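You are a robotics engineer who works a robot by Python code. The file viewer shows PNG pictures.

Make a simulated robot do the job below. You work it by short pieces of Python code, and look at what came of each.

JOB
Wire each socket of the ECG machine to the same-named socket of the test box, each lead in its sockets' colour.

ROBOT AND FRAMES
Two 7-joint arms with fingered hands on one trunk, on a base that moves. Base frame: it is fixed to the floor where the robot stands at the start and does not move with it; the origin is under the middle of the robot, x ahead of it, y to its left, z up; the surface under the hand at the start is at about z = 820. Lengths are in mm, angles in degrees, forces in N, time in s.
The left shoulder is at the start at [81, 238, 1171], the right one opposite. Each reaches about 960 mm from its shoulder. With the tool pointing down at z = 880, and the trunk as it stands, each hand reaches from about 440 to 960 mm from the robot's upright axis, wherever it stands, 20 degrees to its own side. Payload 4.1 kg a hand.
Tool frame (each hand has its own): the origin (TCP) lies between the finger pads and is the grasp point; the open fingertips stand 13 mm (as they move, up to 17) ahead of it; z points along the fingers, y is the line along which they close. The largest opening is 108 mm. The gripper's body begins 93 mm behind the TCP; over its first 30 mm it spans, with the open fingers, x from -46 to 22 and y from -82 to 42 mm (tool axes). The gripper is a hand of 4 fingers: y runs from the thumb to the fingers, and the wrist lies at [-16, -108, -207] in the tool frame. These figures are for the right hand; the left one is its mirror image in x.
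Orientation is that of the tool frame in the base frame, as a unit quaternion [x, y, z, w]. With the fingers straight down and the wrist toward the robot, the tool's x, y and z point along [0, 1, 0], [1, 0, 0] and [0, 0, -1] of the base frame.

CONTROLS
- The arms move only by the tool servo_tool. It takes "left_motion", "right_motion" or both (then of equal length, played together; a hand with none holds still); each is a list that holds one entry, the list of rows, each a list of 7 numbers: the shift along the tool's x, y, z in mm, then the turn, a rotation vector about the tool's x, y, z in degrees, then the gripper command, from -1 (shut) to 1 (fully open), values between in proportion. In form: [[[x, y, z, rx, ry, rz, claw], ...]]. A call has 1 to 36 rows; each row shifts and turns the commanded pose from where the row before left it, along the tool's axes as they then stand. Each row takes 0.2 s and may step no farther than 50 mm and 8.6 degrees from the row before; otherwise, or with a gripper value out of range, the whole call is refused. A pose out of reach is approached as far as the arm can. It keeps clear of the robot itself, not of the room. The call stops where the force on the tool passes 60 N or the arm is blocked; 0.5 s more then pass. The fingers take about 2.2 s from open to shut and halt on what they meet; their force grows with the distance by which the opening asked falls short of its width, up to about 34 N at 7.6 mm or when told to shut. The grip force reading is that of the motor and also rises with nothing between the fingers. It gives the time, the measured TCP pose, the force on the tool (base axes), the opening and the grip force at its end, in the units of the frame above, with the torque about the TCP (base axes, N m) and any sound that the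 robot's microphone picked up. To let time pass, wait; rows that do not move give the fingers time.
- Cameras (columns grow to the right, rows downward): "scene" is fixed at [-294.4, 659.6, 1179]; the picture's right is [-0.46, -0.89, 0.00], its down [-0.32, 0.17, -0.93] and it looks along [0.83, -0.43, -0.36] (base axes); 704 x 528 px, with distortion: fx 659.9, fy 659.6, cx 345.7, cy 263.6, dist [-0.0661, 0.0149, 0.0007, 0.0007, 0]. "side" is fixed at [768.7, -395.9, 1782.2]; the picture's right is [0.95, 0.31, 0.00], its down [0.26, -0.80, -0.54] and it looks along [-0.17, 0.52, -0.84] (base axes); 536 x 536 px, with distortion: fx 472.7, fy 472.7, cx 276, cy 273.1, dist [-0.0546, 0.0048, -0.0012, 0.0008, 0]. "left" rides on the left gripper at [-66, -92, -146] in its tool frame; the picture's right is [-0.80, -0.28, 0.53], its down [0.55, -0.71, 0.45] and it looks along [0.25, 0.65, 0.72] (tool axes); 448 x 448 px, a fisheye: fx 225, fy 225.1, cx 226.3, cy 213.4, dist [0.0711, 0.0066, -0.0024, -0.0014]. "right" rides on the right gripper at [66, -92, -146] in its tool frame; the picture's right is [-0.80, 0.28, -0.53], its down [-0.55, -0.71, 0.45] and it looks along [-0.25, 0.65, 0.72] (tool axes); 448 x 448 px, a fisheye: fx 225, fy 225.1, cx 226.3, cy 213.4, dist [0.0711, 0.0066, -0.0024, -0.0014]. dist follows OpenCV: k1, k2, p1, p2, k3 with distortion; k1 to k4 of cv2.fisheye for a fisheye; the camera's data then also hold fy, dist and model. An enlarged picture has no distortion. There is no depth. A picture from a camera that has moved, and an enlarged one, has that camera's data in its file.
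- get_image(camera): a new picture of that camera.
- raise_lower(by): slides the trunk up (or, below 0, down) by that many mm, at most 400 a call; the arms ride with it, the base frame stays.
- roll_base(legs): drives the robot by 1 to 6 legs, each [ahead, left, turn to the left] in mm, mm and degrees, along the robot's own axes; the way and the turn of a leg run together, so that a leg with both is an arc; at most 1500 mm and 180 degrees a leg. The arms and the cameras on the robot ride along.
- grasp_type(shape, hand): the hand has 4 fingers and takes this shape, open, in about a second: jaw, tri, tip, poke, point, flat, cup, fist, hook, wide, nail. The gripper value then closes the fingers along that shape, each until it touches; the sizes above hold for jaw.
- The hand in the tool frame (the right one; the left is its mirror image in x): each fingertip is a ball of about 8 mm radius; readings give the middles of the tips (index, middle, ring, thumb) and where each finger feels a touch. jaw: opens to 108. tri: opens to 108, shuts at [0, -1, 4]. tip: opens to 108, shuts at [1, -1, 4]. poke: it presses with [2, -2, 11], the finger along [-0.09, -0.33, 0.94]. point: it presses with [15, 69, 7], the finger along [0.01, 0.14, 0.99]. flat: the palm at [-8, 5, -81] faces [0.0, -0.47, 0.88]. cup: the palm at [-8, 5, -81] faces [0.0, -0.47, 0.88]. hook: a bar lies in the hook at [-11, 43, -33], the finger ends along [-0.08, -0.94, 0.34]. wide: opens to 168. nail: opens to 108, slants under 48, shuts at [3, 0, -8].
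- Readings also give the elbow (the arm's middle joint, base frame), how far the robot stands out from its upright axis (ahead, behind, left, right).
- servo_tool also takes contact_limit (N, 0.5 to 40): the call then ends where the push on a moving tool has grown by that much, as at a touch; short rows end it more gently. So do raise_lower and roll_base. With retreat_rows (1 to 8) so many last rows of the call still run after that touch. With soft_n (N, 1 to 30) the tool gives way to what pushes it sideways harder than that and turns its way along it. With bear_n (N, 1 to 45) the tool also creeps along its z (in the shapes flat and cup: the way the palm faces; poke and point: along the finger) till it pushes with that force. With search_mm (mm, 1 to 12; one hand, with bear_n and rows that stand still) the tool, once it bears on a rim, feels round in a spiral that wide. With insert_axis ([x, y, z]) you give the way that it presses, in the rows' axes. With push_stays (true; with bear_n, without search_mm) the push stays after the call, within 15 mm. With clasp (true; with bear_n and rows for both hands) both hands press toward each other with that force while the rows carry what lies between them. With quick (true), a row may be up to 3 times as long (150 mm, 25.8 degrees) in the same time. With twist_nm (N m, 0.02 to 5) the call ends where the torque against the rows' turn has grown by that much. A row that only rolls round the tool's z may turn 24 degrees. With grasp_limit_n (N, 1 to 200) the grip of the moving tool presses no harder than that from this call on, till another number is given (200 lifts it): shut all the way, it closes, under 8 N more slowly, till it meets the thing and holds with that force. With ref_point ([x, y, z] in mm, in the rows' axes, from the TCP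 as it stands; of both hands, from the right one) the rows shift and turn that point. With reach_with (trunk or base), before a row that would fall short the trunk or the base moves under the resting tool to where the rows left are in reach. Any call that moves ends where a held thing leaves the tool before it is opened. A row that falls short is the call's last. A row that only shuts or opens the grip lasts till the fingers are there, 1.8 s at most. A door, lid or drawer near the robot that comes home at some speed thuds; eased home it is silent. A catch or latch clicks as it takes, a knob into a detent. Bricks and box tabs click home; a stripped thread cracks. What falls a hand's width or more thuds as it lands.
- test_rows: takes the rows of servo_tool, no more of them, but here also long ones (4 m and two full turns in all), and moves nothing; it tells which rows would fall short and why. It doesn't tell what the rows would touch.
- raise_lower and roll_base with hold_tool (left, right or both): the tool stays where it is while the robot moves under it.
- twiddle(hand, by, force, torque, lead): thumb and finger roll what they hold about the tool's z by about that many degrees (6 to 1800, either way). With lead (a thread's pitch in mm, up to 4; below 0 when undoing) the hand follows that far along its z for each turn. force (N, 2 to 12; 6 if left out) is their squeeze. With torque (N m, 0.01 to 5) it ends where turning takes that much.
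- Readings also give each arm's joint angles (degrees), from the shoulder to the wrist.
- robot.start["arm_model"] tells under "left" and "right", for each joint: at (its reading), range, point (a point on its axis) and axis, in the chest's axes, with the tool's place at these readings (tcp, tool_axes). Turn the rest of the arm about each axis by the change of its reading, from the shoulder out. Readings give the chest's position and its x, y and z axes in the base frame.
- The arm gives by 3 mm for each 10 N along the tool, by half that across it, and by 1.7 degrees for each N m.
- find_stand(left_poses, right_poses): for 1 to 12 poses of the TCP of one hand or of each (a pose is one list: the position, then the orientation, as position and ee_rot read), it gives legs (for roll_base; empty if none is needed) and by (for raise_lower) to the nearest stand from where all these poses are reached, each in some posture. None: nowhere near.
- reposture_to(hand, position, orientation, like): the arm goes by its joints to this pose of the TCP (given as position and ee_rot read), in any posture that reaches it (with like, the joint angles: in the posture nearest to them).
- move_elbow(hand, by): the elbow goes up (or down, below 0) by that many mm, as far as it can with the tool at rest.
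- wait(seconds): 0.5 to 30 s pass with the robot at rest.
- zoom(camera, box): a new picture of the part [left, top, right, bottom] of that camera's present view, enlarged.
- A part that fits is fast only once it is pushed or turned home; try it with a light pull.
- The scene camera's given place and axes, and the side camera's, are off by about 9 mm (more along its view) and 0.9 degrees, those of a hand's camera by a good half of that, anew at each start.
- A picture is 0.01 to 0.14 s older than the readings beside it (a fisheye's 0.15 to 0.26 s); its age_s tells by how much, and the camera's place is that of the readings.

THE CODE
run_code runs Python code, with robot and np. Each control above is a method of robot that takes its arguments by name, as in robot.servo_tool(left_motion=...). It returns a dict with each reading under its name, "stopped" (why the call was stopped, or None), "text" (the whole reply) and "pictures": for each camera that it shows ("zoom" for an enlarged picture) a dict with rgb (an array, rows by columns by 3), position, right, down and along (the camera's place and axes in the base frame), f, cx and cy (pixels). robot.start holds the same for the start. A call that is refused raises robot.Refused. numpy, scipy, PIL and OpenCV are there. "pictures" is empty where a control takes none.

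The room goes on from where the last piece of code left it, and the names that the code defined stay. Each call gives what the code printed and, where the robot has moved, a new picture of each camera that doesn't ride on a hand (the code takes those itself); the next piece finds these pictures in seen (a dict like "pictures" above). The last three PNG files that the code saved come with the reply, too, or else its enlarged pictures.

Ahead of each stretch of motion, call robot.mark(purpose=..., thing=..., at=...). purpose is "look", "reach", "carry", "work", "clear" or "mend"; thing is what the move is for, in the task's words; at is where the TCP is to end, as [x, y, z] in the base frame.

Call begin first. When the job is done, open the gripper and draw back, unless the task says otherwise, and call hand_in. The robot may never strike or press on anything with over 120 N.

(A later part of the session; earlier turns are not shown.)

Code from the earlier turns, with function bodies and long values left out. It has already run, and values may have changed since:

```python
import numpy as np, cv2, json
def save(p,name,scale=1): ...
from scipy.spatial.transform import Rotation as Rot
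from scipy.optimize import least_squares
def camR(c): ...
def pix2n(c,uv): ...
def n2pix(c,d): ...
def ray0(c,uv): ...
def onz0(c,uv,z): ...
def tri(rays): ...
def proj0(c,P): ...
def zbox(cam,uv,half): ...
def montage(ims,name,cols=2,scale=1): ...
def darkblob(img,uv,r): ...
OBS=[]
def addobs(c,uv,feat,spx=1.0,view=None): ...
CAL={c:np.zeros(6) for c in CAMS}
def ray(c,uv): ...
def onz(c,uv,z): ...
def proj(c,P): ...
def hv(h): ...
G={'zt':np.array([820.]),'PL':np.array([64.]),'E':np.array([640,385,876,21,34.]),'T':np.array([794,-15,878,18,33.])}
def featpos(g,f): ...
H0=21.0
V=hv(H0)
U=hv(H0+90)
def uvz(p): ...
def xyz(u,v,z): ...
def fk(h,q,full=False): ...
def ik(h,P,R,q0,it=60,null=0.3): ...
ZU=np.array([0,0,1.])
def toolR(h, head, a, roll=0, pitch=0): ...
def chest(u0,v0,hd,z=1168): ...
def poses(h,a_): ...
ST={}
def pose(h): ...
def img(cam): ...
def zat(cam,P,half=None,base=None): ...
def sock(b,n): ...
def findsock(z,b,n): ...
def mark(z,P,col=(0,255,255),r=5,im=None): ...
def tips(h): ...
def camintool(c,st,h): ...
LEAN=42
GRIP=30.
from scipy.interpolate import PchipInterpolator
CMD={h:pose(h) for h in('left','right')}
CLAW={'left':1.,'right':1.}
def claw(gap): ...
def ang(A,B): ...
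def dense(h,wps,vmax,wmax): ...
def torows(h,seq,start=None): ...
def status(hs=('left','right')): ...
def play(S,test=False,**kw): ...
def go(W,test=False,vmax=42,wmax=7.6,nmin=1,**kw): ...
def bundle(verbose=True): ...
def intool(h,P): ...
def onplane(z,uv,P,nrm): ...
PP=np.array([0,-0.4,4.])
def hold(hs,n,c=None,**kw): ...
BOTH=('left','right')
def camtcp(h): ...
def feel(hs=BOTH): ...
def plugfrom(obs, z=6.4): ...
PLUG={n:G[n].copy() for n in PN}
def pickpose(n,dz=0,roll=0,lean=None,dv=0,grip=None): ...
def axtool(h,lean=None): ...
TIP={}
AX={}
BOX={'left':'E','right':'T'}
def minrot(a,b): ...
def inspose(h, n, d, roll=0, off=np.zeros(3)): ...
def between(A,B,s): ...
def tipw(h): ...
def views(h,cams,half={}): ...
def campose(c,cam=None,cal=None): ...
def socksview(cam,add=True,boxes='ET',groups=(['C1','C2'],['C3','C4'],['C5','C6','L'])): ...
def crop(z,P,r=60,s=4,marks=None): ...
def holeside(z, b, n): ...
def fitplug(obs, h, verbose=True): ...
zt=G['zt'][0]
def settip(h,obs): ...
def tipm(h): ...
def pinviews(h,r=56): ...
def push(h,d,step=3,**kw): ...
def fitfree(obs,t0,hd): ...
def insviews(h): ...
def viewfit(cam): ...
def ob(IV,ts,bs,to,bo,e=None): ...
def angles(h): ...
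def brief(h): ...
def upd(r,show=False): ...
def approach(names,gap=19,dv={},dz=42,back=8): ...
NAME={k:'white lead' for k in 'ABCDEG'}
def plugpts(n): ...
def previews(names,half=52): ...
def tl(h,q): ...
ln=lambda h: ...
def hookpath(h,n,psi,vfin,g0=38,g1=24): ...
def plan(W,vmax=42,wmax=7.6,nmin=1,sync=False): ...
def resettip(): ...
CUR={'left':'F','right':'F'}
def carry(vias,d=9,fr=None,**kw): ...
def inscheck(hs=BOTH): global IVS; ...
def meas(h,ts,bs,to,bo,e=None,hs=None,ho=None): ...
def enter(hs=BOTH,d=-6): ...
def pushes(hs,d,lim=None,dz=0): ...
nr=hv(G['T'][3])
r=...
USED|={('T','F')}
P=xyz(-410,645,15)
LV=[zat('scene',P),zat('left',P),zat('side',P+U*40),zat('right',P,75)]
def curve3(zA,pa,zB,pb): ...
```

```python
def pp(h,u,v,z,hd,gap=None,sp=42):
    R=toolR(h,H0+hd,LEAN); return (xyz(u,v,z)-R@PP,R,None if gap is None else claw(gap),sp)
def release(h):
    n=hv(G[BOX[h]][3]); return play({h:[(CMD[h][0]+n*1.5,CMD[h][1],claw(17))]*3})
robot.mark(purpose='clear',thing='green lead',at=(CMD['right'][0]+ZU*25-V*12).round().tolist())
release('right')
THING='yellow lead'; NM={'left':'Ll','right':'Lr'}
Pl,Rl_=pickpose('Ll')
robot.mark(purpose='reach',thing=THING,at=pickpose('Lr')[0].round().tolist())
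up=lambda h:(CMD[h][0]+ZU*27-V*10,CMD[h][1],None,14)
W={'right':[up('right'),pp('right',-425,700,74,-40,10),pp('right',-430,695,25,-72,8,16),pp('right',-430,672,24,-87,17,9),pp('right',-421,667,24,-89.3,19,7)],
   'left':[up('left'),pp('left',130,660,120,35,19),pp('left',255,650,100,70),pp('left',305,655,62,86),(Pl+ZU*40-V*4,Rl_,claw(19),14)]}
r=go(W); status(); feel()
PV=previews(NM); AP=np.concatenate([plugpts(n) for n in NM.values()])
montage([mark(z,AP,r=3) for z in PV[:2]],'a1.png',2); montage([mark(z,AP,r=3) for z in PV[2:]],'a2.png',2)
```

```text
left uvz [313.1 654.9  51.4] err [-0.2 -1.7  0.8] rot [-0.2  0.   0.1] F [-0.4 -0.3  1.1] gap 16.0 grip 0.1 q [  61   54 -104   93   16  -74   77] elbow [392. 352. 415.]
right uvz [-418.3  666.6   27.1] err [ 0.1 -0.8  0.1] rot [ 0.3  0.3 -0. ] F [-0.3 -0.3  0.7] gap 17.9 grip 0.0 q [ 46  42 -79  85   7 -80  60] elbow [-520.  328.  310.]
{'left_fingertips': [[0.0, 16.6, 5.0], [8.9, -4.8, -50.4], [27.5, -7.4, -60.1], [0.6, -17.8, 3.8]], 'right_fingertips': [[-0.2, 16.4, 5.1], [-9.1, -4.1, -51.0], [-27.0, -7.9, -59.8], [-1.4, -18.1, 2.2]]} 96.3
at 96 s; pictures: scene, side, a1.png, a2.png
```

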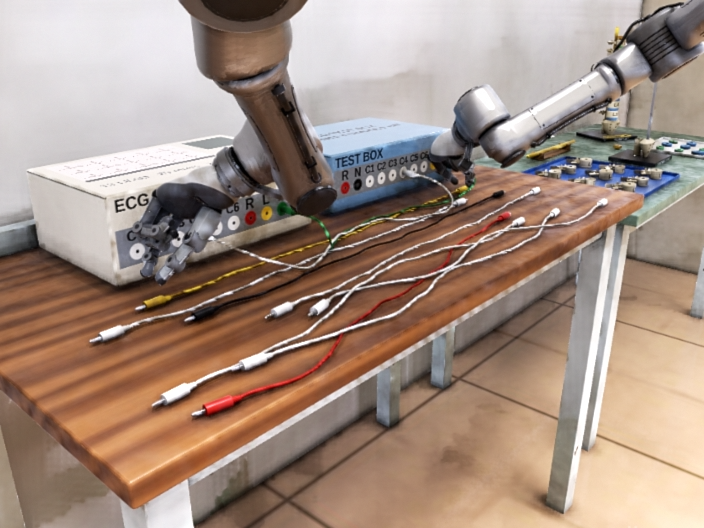

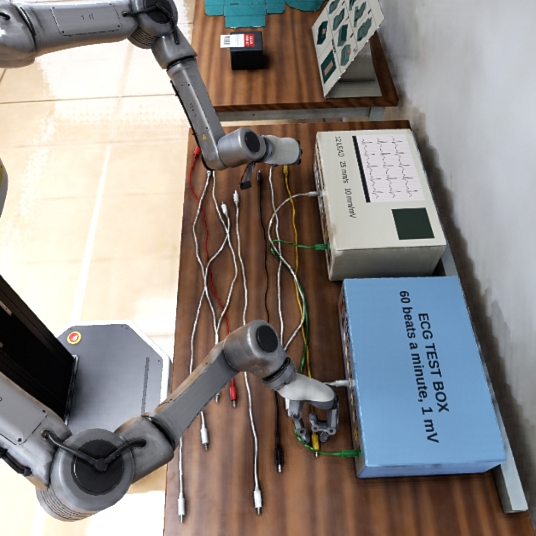

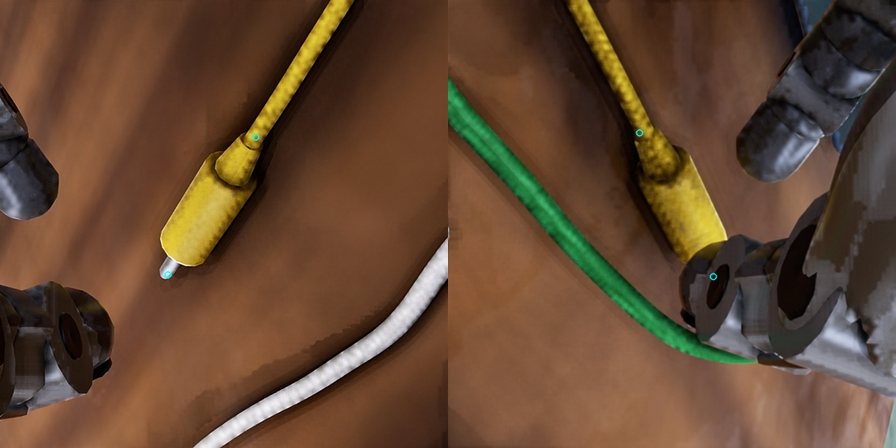

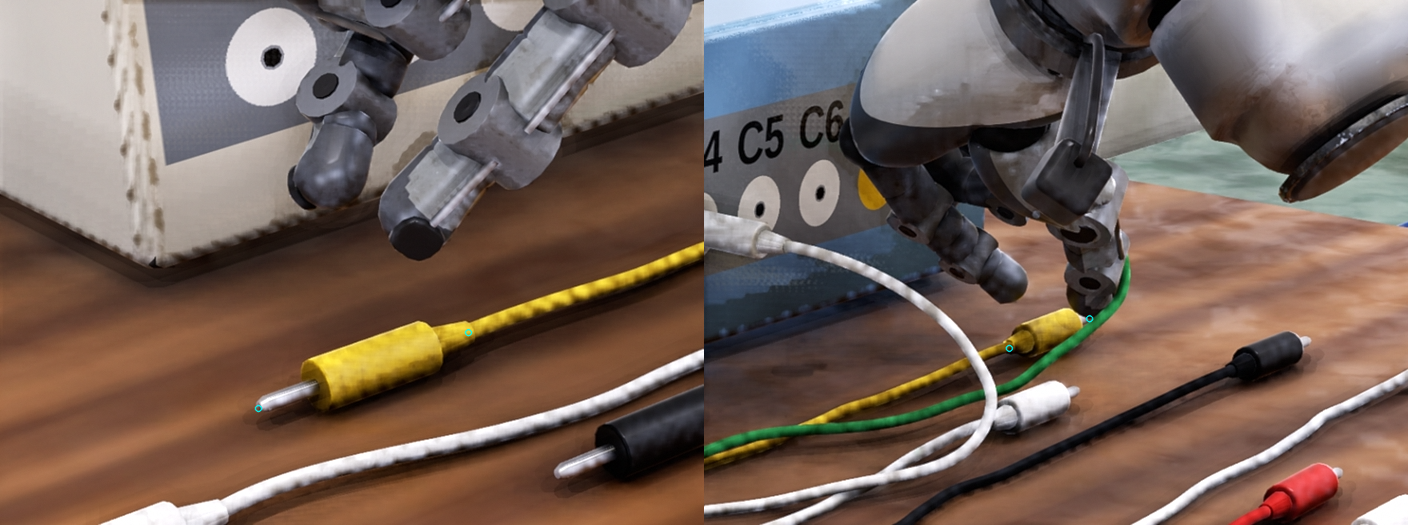

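```python
PLUG['Lr'][:2]+=(V*1.3)[:2]
ERR={'left':xyz(0,-1.6,0)-[0,0,zt],'right':xyz(0.7,-0.5,0)-[0,0,zt]}
def grab(names,dz=0.6,**kw):
    W={}
    for h,n in names.items():
        P,R=pickpose(n,dz,**kw); P=P-ERR[h]
        W[h]=[(P+ZU*min(14,CMD[h][0][2]-P[2]-3),R,None,14),(P,R,None,7)]
    robot.mark(purpose='reach',thing=THING,at=P.round().tolist())
    r=go(W); hs=list(names)
    print('down',[(h,(np.array([U,V,ZU])@ST[h+'_ft_force']).round(1).tolist(),(uvz(pose(h)[0])-uvz(CMD[h][0]+ERR[h])).round(1).tolist()) for h in hs])
    r=hold(hs,4,-1,grasp_limit_n=5)
    robot.mark(purpose='carry',thing=THING,at=inspose(hs[0],CUR[hs[0]],9)[0].round().tolist())
    r=go({h:[(CMD[h][0]+ZU*15,CMD[h][1],None,7.5)] for h in hs})
    print('up',[(h,ST[h+'_grasp_force'],angles(h),ST[h+'_fingertips'][0],ST[h+'_fingertips'][3]) for h in hs])
    return not r.get('stopped') and all(None not in angles(h) and np.mean(angles(h))<32 for h in hs)
resettip(); CUR={'left':'L','right':'L'}
if grab(NM):
    r=carry({'left':[(255,625,80,0.12),(140,585,115,0.45),(68,640,92,0.85),(51,680,62,1)],
         'right':[(-408,670,55,0.05),(-410,668,66,0.4),(-420,674,63,0.85),(-424,682,59,1)]},grasp_limit_n=9)
    inscheck()
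```

```text
down [('left', [1.1, 0.4, 2.4], [0.8, -1.4, 0.8]), ('right', [-1.2, 1.0, 4.6], [-0.7, -1.3, 1.5])]
up [('left', 3.1, [18, 20], [-1.0, 11.2, 4.8], [-0.2, -12.1, 3.4]), ('right', 3.3, [16, 24], [1.5, 11.0, 4.9], [-0.2, -11.9, 3.2])]
left uvz [ 50.  695.8  59.2] err [ 0.1 -3.1  0.8] rot [-0.2  0.  -0.1] F [-0.2  0.3  0. ] gap 3.3 grip 3.7 q [ 56  49 -90  79 -35   1  54] elbow [371. 354. 373.]
right uvz [-423.9  698.1   56. ] err [-1.1 -2.1 -0.7] rot [ 0.2  0.3 -0.3] F [-0.3 -0.2  0.4] gap 4.0 grip 3.9 q [ 43  60 -76  71 -18  21  27] elbow [-617.  277.  369.]
[[18, 19], [23, 28]]
right 
left TC1:2.8,-0.4 TC2:3.1,-0.3 TC3:3.7,-0.7 TC6:4.7,-0.2 TL:5.1,0.1
at 105 s; pictures: scene, side, a1.png
```

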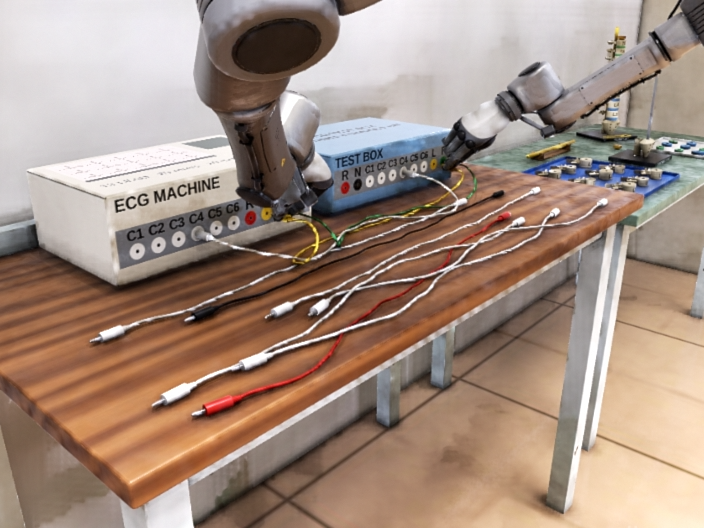

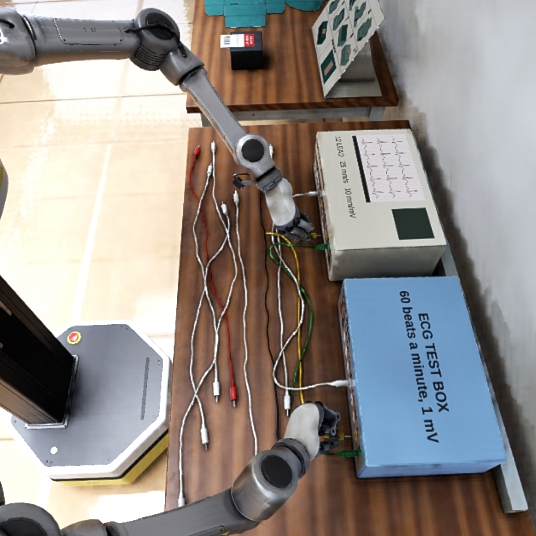

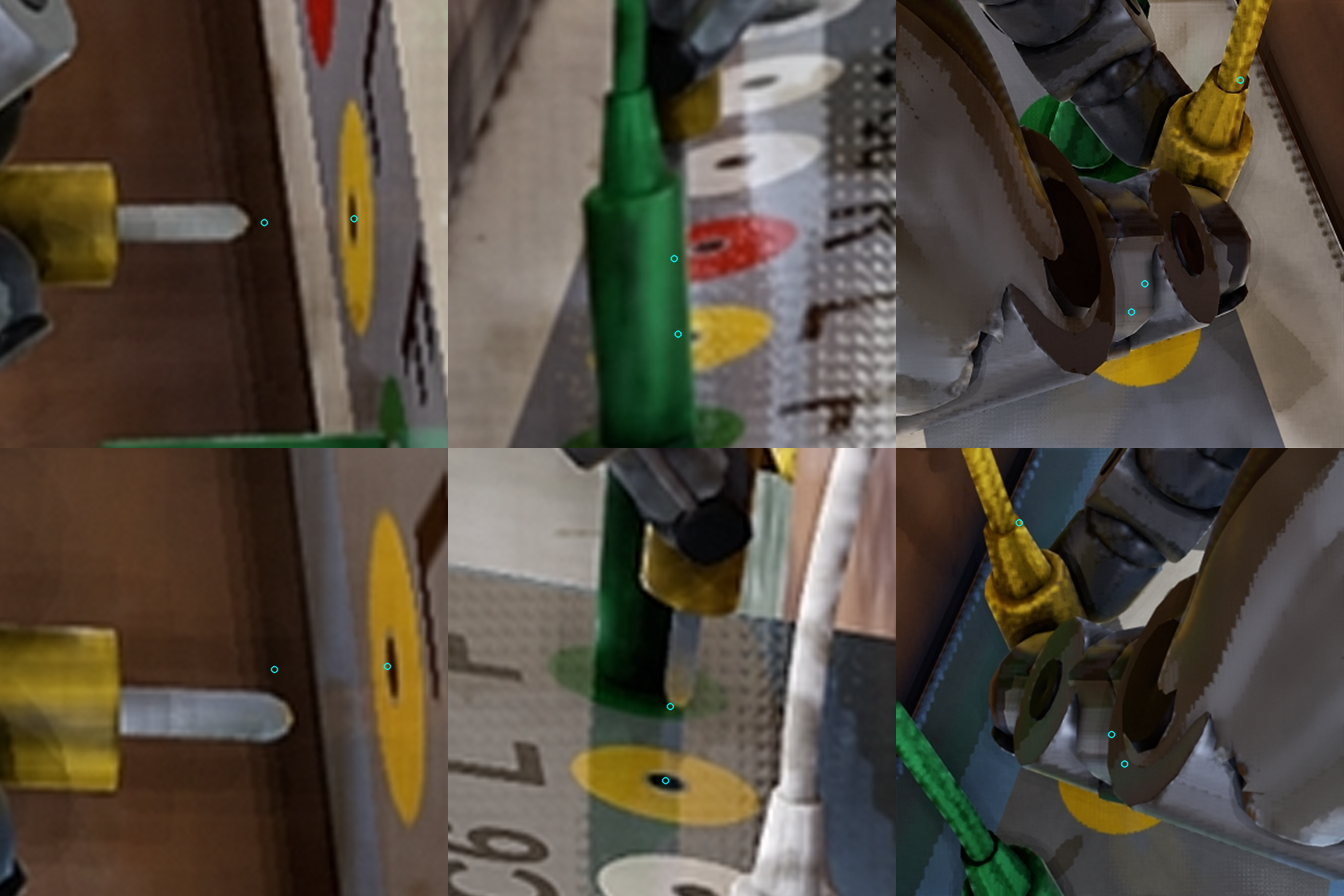

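```python
def meas(h,ts,bs,to,bo,e=None,hs=None,ho=None,ref=None):
    IV=IVS[h]; S=sock(BOX[h],CUR[h])
    ds=proj(IV[0],S)[0]-hs if hs else 0; do=proj(IV[1],sock(BOX[h],ref or CUR[h]))[0]-ho if ho else 0
    f=lambda p,d: None if p is None else np.array(p)+d
    settip(h,ob(IV,f(ts,ds),f(bs,ds),f(to,do),f(bo,do),e)); INH[h].append((TIP[h].copy(),AX[h].copy())); print('  TIP',TIP[h],'AX',AX[h]*100)
INH={'left':[],'right':[]}
meas('left',(248,221),(112,224),None,(227,137),(336,76),hs=(353,218),ho=(261,245),ref='R')
meas('right',(292,270),(118,262),(231,260),(244,152),(104,83),hs=(392,220),ho=(217,333))
def enter(hs=BOTH,d=-6.5):
    robot.mark(purpose='work',thing=THING+' into '+CUR[hs[0]],at=inspose(hs[0],CUR[hs[0]],-14)[0].round().tolist())
    r=go({h:[(*inspose(h,CUR[h],3),None,4),(*inspose(h,CUR[h],d),None,3)] for h in hs})
    for h in hs: brief(h)
enter(d=-6)
def pinpic(hs=BOTH,s=0.75):
    global PVS; PVS={h:pinviews(h) for h in hs}; montage([z for h in hs for z in PVS[h]],'a1.png',4,s)
pinpic()
```

```text
left tip-plan uvz [-0.  -1.2  0.3] yaw,pitch [ 0.1 -1.6] res 1.9
  tip to hole uvz [ -0.  -10.2   0.3]
  TIP [16.6 -0.5 25.4] AX [72.4 -0.2 69. ]
right tip-plan uvz [-3.2  1.1 -1.6] yaw,pitch [-3.8  1.8] res 1.6
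  tip to hole uvz [-2.9 -7.9 -1.6]
  TIP [-19.   -3.7  27.7] AX [-76.2  -6.7  64.4]
left t 106.9 tip [0.8 2.9 0.9] F [ 0.2 -2.9  0. ] grip 7.8 ang [20, 21] tips [-0.9, 10.0, 4.6] [-0.1, -12.3, 3.7] 
right t 106.9 tip [-2.3  4.3 -0.1] F [ 1.1 -2.8  0.7] grip 7.0 ang [18, 26] tips [0.9, 9.8, 4.4] [0.8, -10.6, 2.1]
at 107 s; pictures: scene, side, a1.png
```

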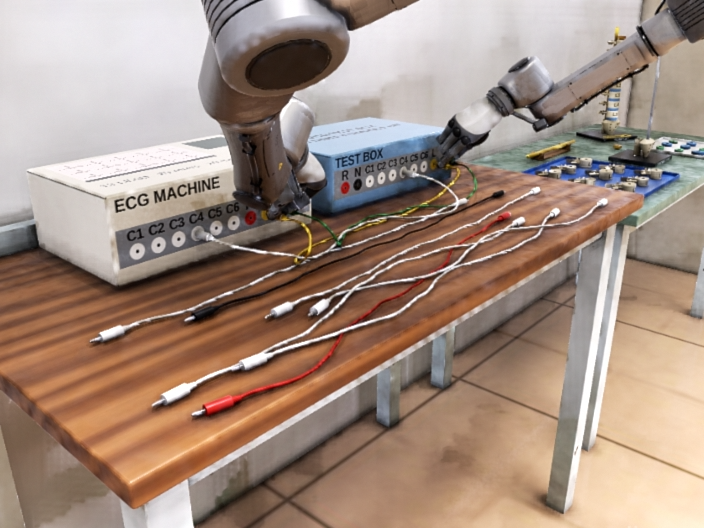

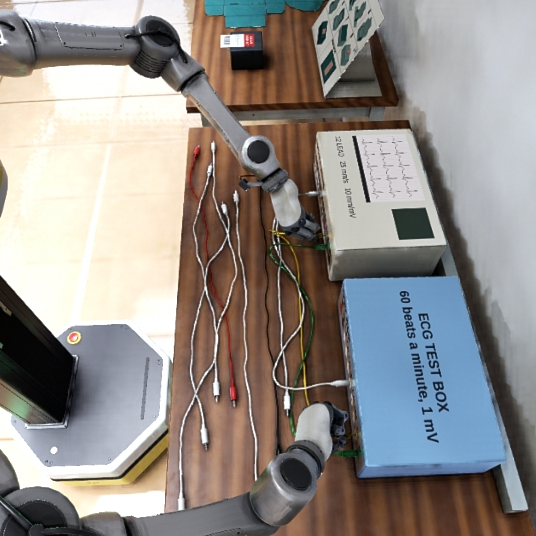

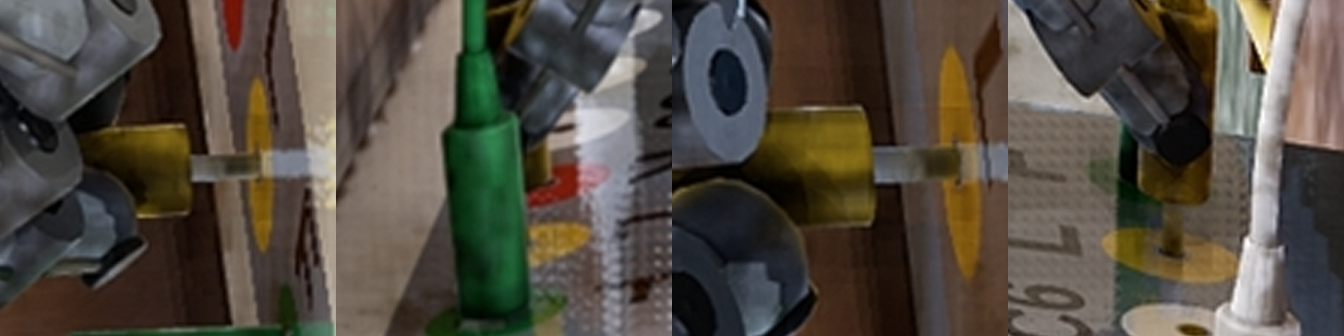

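```python
def F(h): return np.array([U,V,ZU])@ST[h+'_ft_force']
def depth(h): p,R=CMD[h]; return (p+R@TIP[h]-sock(BOX[h],CUR[h]))@hv(G[BOX[h]][3])
def stroke(hs,d,lim=None,steer=True):
    S={}
    for h in hs:
        f=F(h); n=hv(G[BOX[h]][3]); f=f-np.array([n@U,n@V,0])*(f@np.array([n@U,n@V,0]))
        c=np.clip(np.sign(f)*np.maximum(abs(f)-0.7,0)*0.3,-0.8,0.8)*steer
        k=max(1,int(np.ceil(abs(d)/3.6)))
        S[h]=[(CMD[h][0]+(n*d+U*c[0]+ZU*c[2])*(i+1)/k,CMD[h][1],CLAW[h]) for i in range(k)]
    r=play(S,**({'grasp_limit_n':lim} if lim else {}))
    for h in hs: brief(h)
    return r
def slipped(h): an=angles(h); return None in an or abs(np.mean(an))>34
def home(h,dmax=21.5,step=3.5):
    while depth(h)<dmax:
        r=stroke([h],step)
        if r.get('heard'): return True
        if slipped(h): break
    return False
r=stroke(BOTH,3.5,12)
OK={h:(not slipped(h)) and home(h) for h in BOTH}; print(OK); pinpic()
```

```text
left t 107.6 tip [0.5 5.8 0.8] F [-0.2 -3.   0.3] grip 11.9 ang [19, 15] tips [-0.9, 10.0, 4.6] [-1.4, -11.6, 3.2] 
right t 107.6 tip [-2.5  7.8  0.3] F [ 2.2 -0.4  3.9] grip 8.5 ang [None, None] tips [1.4, 4.8, 3.3] [1.5, -6.3, 1.4] 
left t 108.4 tip [ 0.3  8.1 -0.1] F [ 1.5 -7.2  1.2] grip 12.2 ang [21, 14] tips [-1.4, 8.8, 4.9] [-1.4, -11.6, 3.2] 
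left t 109.1 tip [0.8 9.5 0.2] F [  0.3 -11.4   1.3] grip 12.2 ang [18, 11] tips [-1.9, 8.7, 4.0] [-1.4, -11.6, 3.2] 
left t 109.8 tip [ 1.  14.2  1.1] F [ 0.1 -9.6  2.4] grip 12.1 ang [30, 14] tips [-1.9, 8.7, 4.0] [-1.4, -11.6, 3.2] (109.8, 'snap')
{'left': True, 'right': False}
at 110 s; pictures: scene, side, a1.png
```

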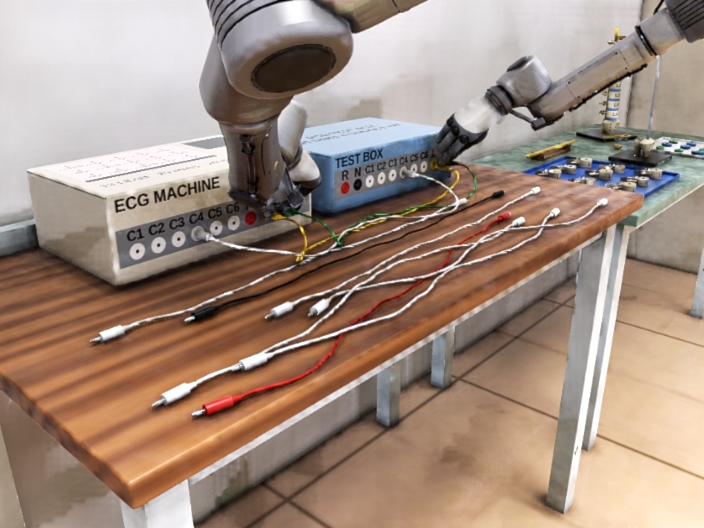

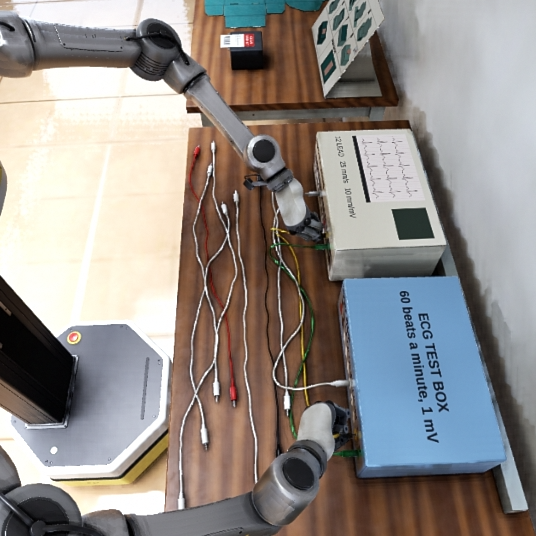

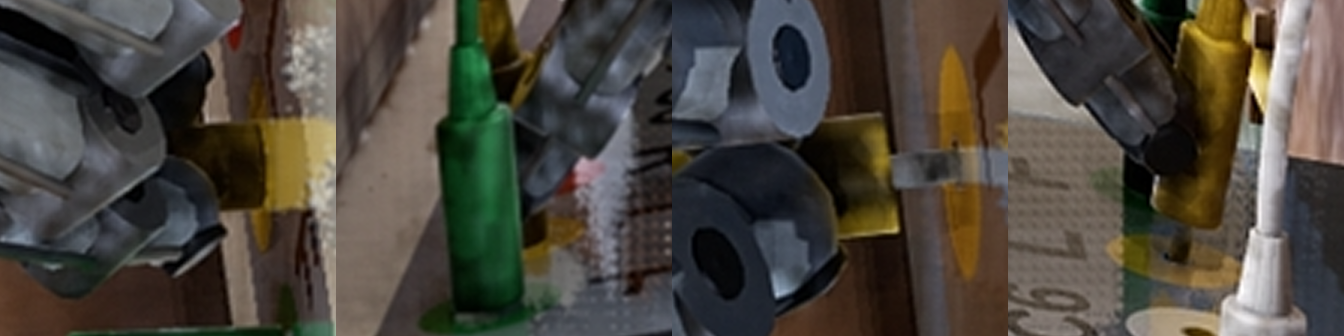

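```python
def reseat(h,down=4.3,back=2.5,du=0,lim=13,other=None):
    n=hv(G[BOX[h]][3]); p,R=CMD[h]; q=p-n*back-ZU*down+U*du
    S={h:[(p,R,claw(16))]*2+[((p+q)/2,R,claw(16)),(q,R,claw(16))]}
    if other:
        po,Ro=CMD[other]; no=hv(G[BOX[other]][3]); S[other]=[(po-no*6*s,Ro,CLAW[other]) for s in(0.4,0.8,1,1)]
    r=play(S)
    if other: brief(other)
    S={h:[(q,R,-1)]*4}
    if other: S[other]=[(CMD[other][0]+no*1.5,Ro,claw(16.5))]*4
    r=play(S,grasp_limit_n=lim); TIP[h]=TIP[h]+R.T@(ZU*down-U*du); brief(h)
robot.mark(purpose='mend',thing='yellow lead',at=(CMD['right'][0]-ZU*4).round().tolist())
reseat('right',4.4,3,0.3,other='left'); USED|={('E','L')}
pinpic(['right'])
```

```text
left t 111.8 tip [ 0.5 11.9  0.2] F [0.2 0.9 1.9] grip 8.3 ang [14, 12] tips [-2.0, 10.7, 5.1] [-1.4, -11.6, 3.2] 
right t 113.1 tip [ 0.1  5.7 -2.5] F [-0.3  1.3  0.6] grip 13.2 ang [-7, 9] tips [1.3, 9.7, 4.5] [1.1, -12.2, 2.7]
at 113 s; pictures: scene, side, a1.png
```

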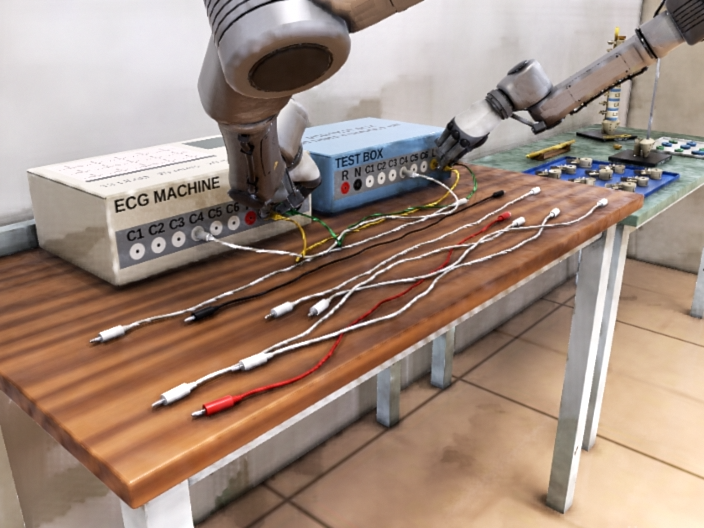

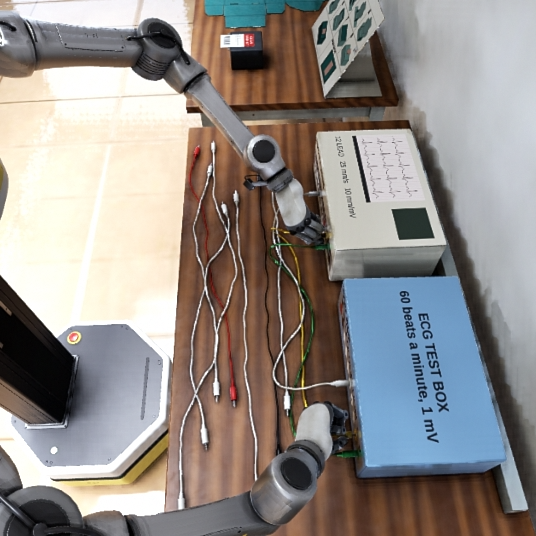

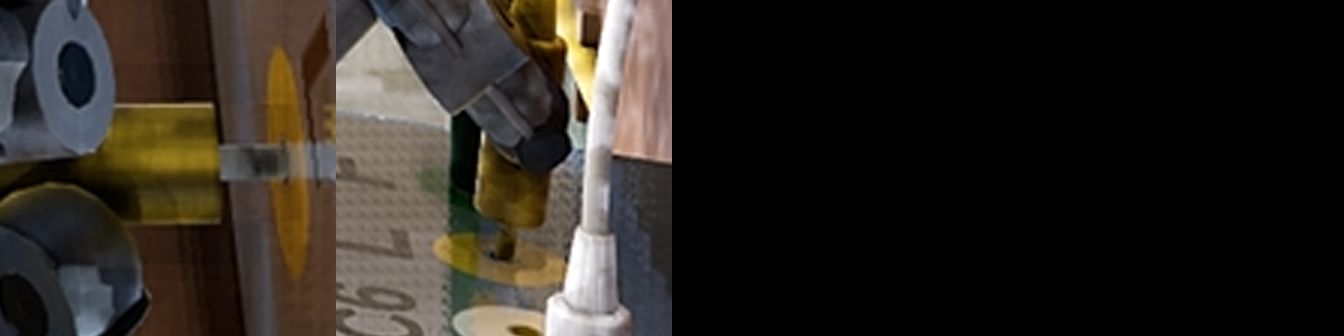

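```python
robot.mark(purpose='work',thing='yellow lead into L',at=(CMD['right'][0]+nr*8).round().tolist())
r=stroke(['right'],7)
ok=bool(r.get('heard')) or home('right',step=3); print(ok)
if ok: r=stroke(['right'],-7,steer=False); USED|={('T','L')}
pinpic(['right'])
P=xyz(-370,620,15)
LV=[zat('scene',P),zat('left',P),zat('side',P+U*20),zat('right',P,75)]
montage([mark(z,np.r_[plugpts('Er'),plugpts('Nr')],r=3) for z in LV],'a2.png',2)
```

```text
right t 114.0 tip [-0.8  7.7 -2. ] F [ -0.9 -10.    1.6] grip 12.9 ang [-4, 16] tips [1.3, 9.7, 4.5] [0.2, -11.6, 3.4] 
right t 114.7 tip [-1.3  7.5 -3.3] F [ -1.6 -14.3   1.6] grip 13.0 ang [-5, -3] tips [1.3, 9.7, 4.5] [2.1, -12.1, 3.2] 
right t 115.4 tip [-0.9  9.8 -2.2] F [ -2.  -15.1   2.8] grip 12.6 ang [2, -8] tips [2.7, 9.7, 4.0] [2.1, -12.1, 3.2] 
right t 116.1 tip [-1.2 16.6 -0.9] F [ -1.5 -11.2   1.3] grip 13.1 ang [8, 15] tips [2.7, 9.7, 4.0] [-0.3, -12.3, 3.6] (116.1, 'snap')
True
right t 117.0 tip [-1.7 15.2 -0.3] F [-0.8  0.7  0.9] grip 12.9 ang [18, 20] tips [1.0, 10.4, 3.8] [-0.3, -12.3, 3.6]
at 117 s; pictures: scene, side, a1.png, a2.png
```

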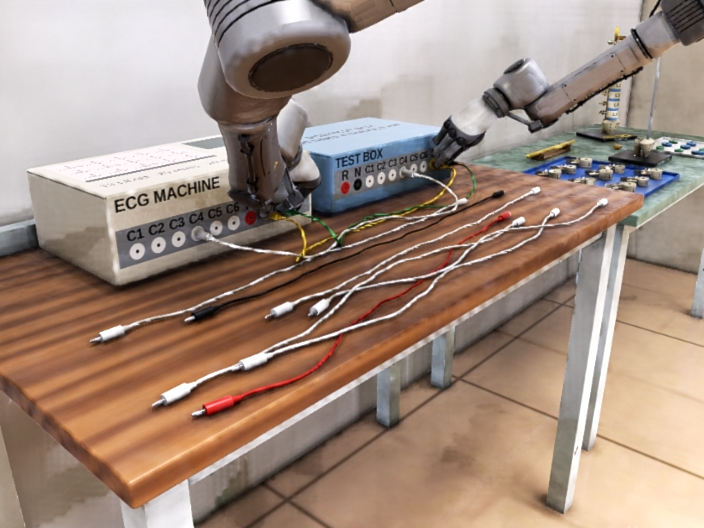

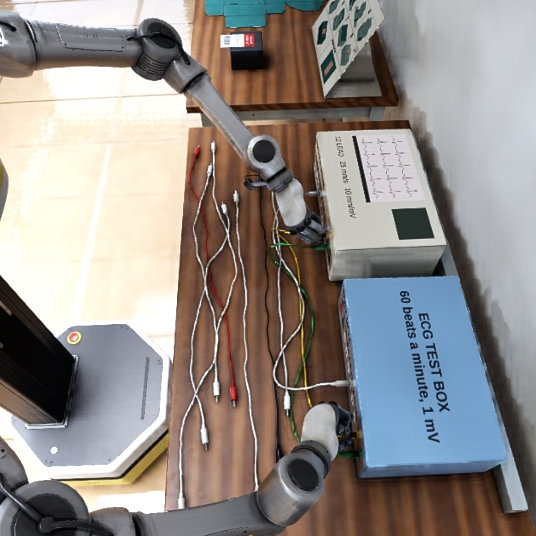

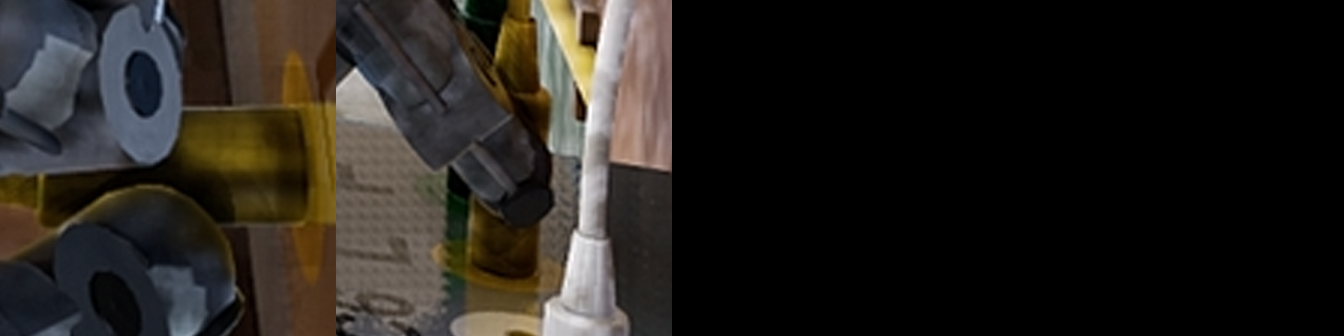

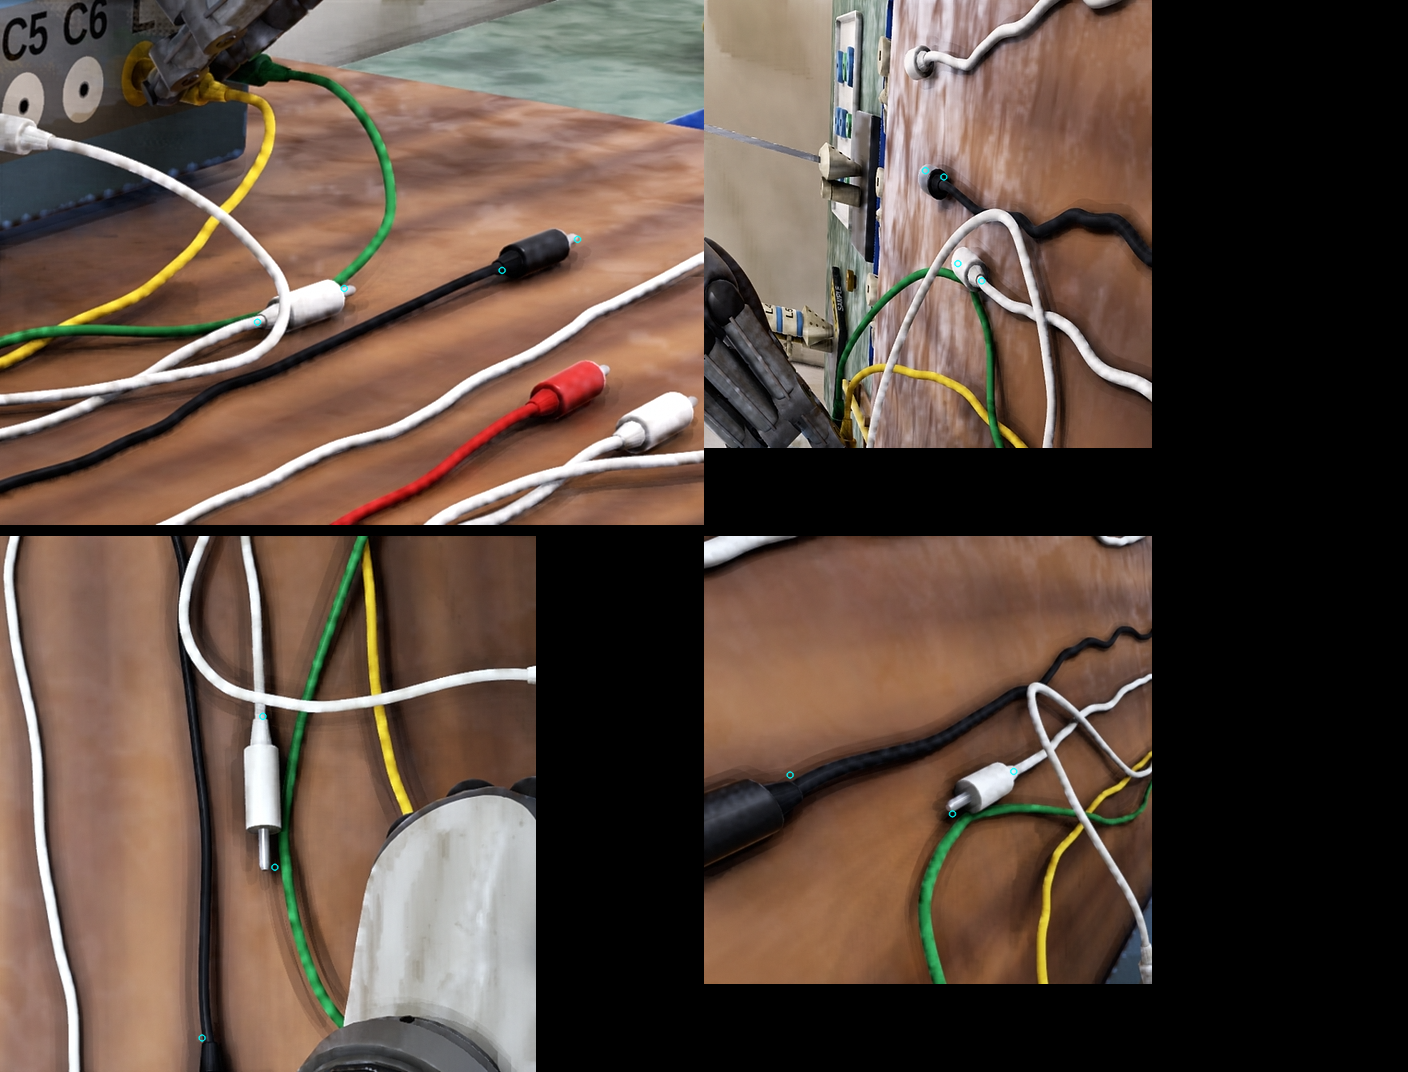

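```python
PLUG['Er']=plugfrom([(LV[2],(264,332),(261,180)),(LV[0],(354,289),(258,321))])
socksview('scene',False)
def pullcheck(hs):
    S={}
    for h in hs:
        n=hv(G[BOX[h]][3]); d=(max(0,-F(h)[1])+3.5)/1.8
        S[h]=[(CMD[h][0]-n*d*s,CMD[h][1],CLAW[h]) for s in(0.4,0.8,1)]
    r=play(S)
    for h in hs: brief(h)
PROLL={'left':0,'right':-3}
def pickpose(n,dz=0,roll=None,lean=None,dv=0,grip=None):
    h='left' if n[1]=='l' else 'right'; x=PLUG[n]
    R=toolR(h,x[2],LEAN if lean is None else lean,PROLL[h] if roll is None else roll); c=np.array([x[0],x[1],zt+7.6+dz])-hv(x[2])*(grip or GRIP)+V*dv
    return c-R@PP,R
print('thumb side z',(pickpose('Er')[1]@[0,-14,4])[2],(pickpose('Er')[1]@[0,14,4])[2])
def nextlead(L,vias={},gap=19,rel=(),dz=40,ahead={}):
    global NM,THING,PV
    NM={'left':L+'l','right':L+'r'}
    if rel:
        robot.mark(purpose='clear',thing=THING,at=(CMD[rel[0]][0]+ZU*27-V*10).round().tolist())
        play({h:[(CMD[h][0]+hv(G[BOX[h]][3])*1.5,CMD[h][1],claw(16.5))]*3 for h in rel})
    THING=NAME[L]; W={}
    for h,n in NM.items():
        P,R=pickpose(n); p0,R0=CMD[h]; pre=P+ZU*dz+hv(PLUG[n][2])*ahead.get(h,0); w1=p0+ZU*27-V*8
        mid=(w1+pre)/2; mid[2]=zt+115
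        if h in vias: mid=xyz(*vias[h])
        w3=pre+ZU*28+(mid-pre)*np.array([1,1,0])*0.2
        W[h]=[(w1,R0,CLAW[h],14),(mid,between(R0,R,0.5),claw(gap)),(w3,between(R0,R,0.92),claw(gap)),(pre,R,claw(gap),16)]
    robot.mark(purpose='reach',thing=THING,at=P.round().tolist())
    r=go(W); status(); look()
def look():
    global PV
    PV=[zat(h,plugpts(n).mean(0),52) for h,n in NM.items()]+[crop(zat('scene',plugpts(n).mean(0)),plugpts(n).mean(0)+ZU*5,224 if h=='left' else 112,1 if h=='left' else 2) for h,n in NM.items()]
    AP=np.concatenate([plugpts(n) for n in NM.values()])
    montage([mark(z,AP,r=3) for z in PV],'a1.png',4)
nextlead('E',rel=['right'],ahead={'right':8})
```

```text
plug [-368.6  616.6    6.4] -93.2 res 0.2
scene EC1:0.1,0.1 EC2:0.1,0.1 EC3:-0.1,0.1 EC5:0.1,0.0 EC6:0.1,0.1 TC1:0.1,0.3 TC2:0.4,0.4 TC3:0.8,0.6 TC5:1.5,0.7 TC6:1.8,0.8
thumb side z -3.70120887268825 -2.2358020978858235
left uvz [395.7 620.7  52. ] err [-0.5 -2.3  1.4] rot [-0.4  0.1 -0.2] F [-0.9  0.4  0.5] gap 18.7 grip 0.0 q [  64   63 -114   96   12  -66   84] elbow [434. 325. 452.]
right uvz [-342.1  617.7   49.5] err [ 1.9 -0.5 -1.1] rot [ 0.2  0.1 -0.2] F [-1.1  0.   0.5] gap 19.8 grip 0.0 q [ 56  39 -95  96  15 -96  78] elbow [-490.  370.  345.]
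at 123 s; pictures: scene, side, a1.png
```

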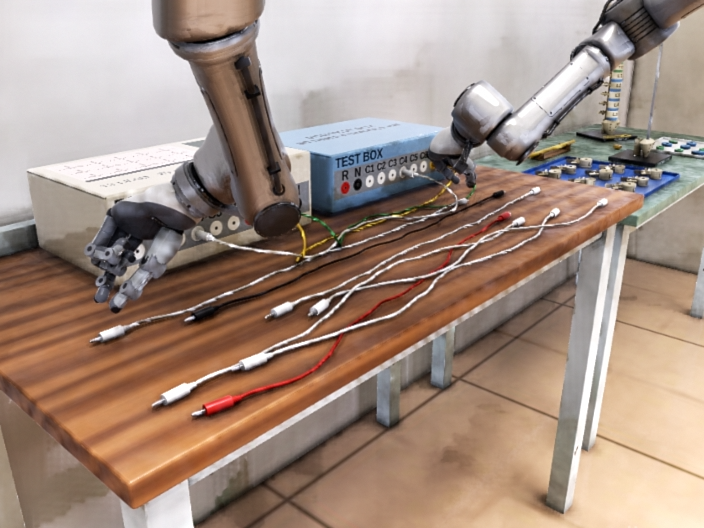

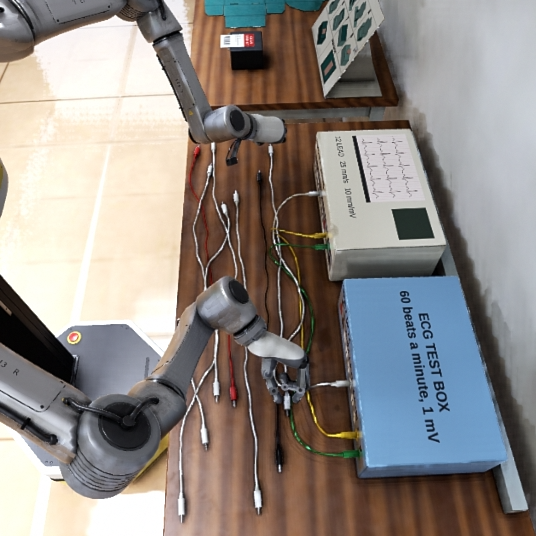

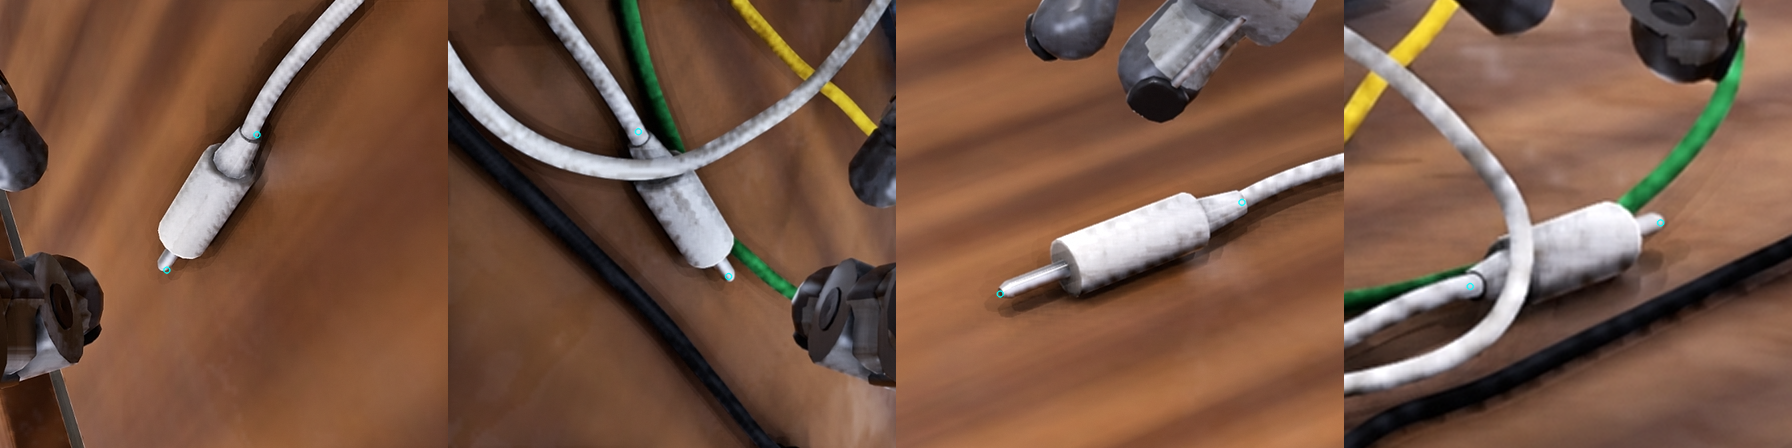

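```python
def refitbox(b):
    n0=len(OBS); socksview('scene',True,b); ob_=OBS[n0:]; del OBS[n0:]
    if len(ob_)<2: print('too few'); return
    k=CAL['scene']; dR=Rot.from_rotvec(np.radians(k[3:])).as_matrix(); g0=G[b].copy()
    def f(x):
        g={b:g0+[x[0],x[1],0,x[2],0]}; r=[]
        for o in ob_:
            q=dR@(o['R']@(featpos(g,o['feat'])-o['pos'])-k[:3]); r+=list((q/np.linalg.norm(q)-o['d'])/o['s'])
        return np.r_[r,x/[2,2,0.5]]
    s=least_squares(f,np.zeros(3),loss='soft_l1'); G[b]=g0+[s.x[0],s.x[1],0,s.x[2],0]
    print(b,'moved u,v',(np.array([U,V])[:,:2]@s.x[:2]).round(2),'turn',s.x[2].round(2),'res',np.abs(s.fun).max().round(1))
refitbox('T')
def resettip():
    TIP['left']=np.array([16.6,-1.0,25.4]); AX['left']=np.array([.73,-.02,.68]); TIP['right']=np.array([-19.,-3.4,26.8]); AX['right']=np.array([-.76,-.065,.647])
    for h in BOTH: AX[h]/=np.linalg.norm(AX[h])
resettip(); CUR={'left':'C5','right':'C5'}
ERR={'left':xyz(0,-2,0.3)-[0,0,zt],'right':xyz(0.7,-0.8,0)-[0,0,zt]}
if grab(NM):
    r=carry({'left':[(335,610,75,0.12),(235,590,110,0.45),(165,640,92,0.85),(153,680,62,1)],
         'right':[(-335,612,50,0.05),(-338,615,70,0.4),(-350,652,70,0.85),(-355,682,60,1)]},grasp_limit_n=7)
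    inscheck()
```

```text
scene TC1:0.1,0.3 TC2:0.4,0.4 TC3:0.8,0.5 TC5:1.5,0.7 TC6:1.8,0.7
T moved u,v [-0.8  1.3] turn 0.37 res 0.7
down [('left', [1.4, 0.2, 3.8], [0.1, -0.8, 1.3]), ('right', [-0.1, -0.0, 7.6], [0.2, -1.0, 3.6])]
up [('left', 2.8, [14, 21], [-0.4, 10.1, 5.1], [0.1, -13.6, 4.1]), ('right', 5.2, [16, 21], [1.3, 8.1, 5.1], [0.1, -13.3, 4.4])]
STOPPED: stopped in row 4 (right hand): the held thing left the tool; the commanded pose is now the measured one
left uvz [345.6 610.4  68. ] err [0. 0. 0.] rot [0. 0. 0.] F [ 0.2 -0.  -0.1] gap 1.4 grip 5.8 q [  65   64 -115  105    7  -68   82] elbow [438. 328. 465.]
right uvz [-334.7  613.3   47.2] err [0. 0. 0.] rot [0. 0. 0.] F [-0.4 -1.1  0.9] gap 0.0 grip 7.3 q [ 56  40 -97  99  12 -94  77] elbow [-499.  369.  349.]
[[2, 26], [None, None]]
right 
left
at 129 s; pictures: scene, side, a1.png
```

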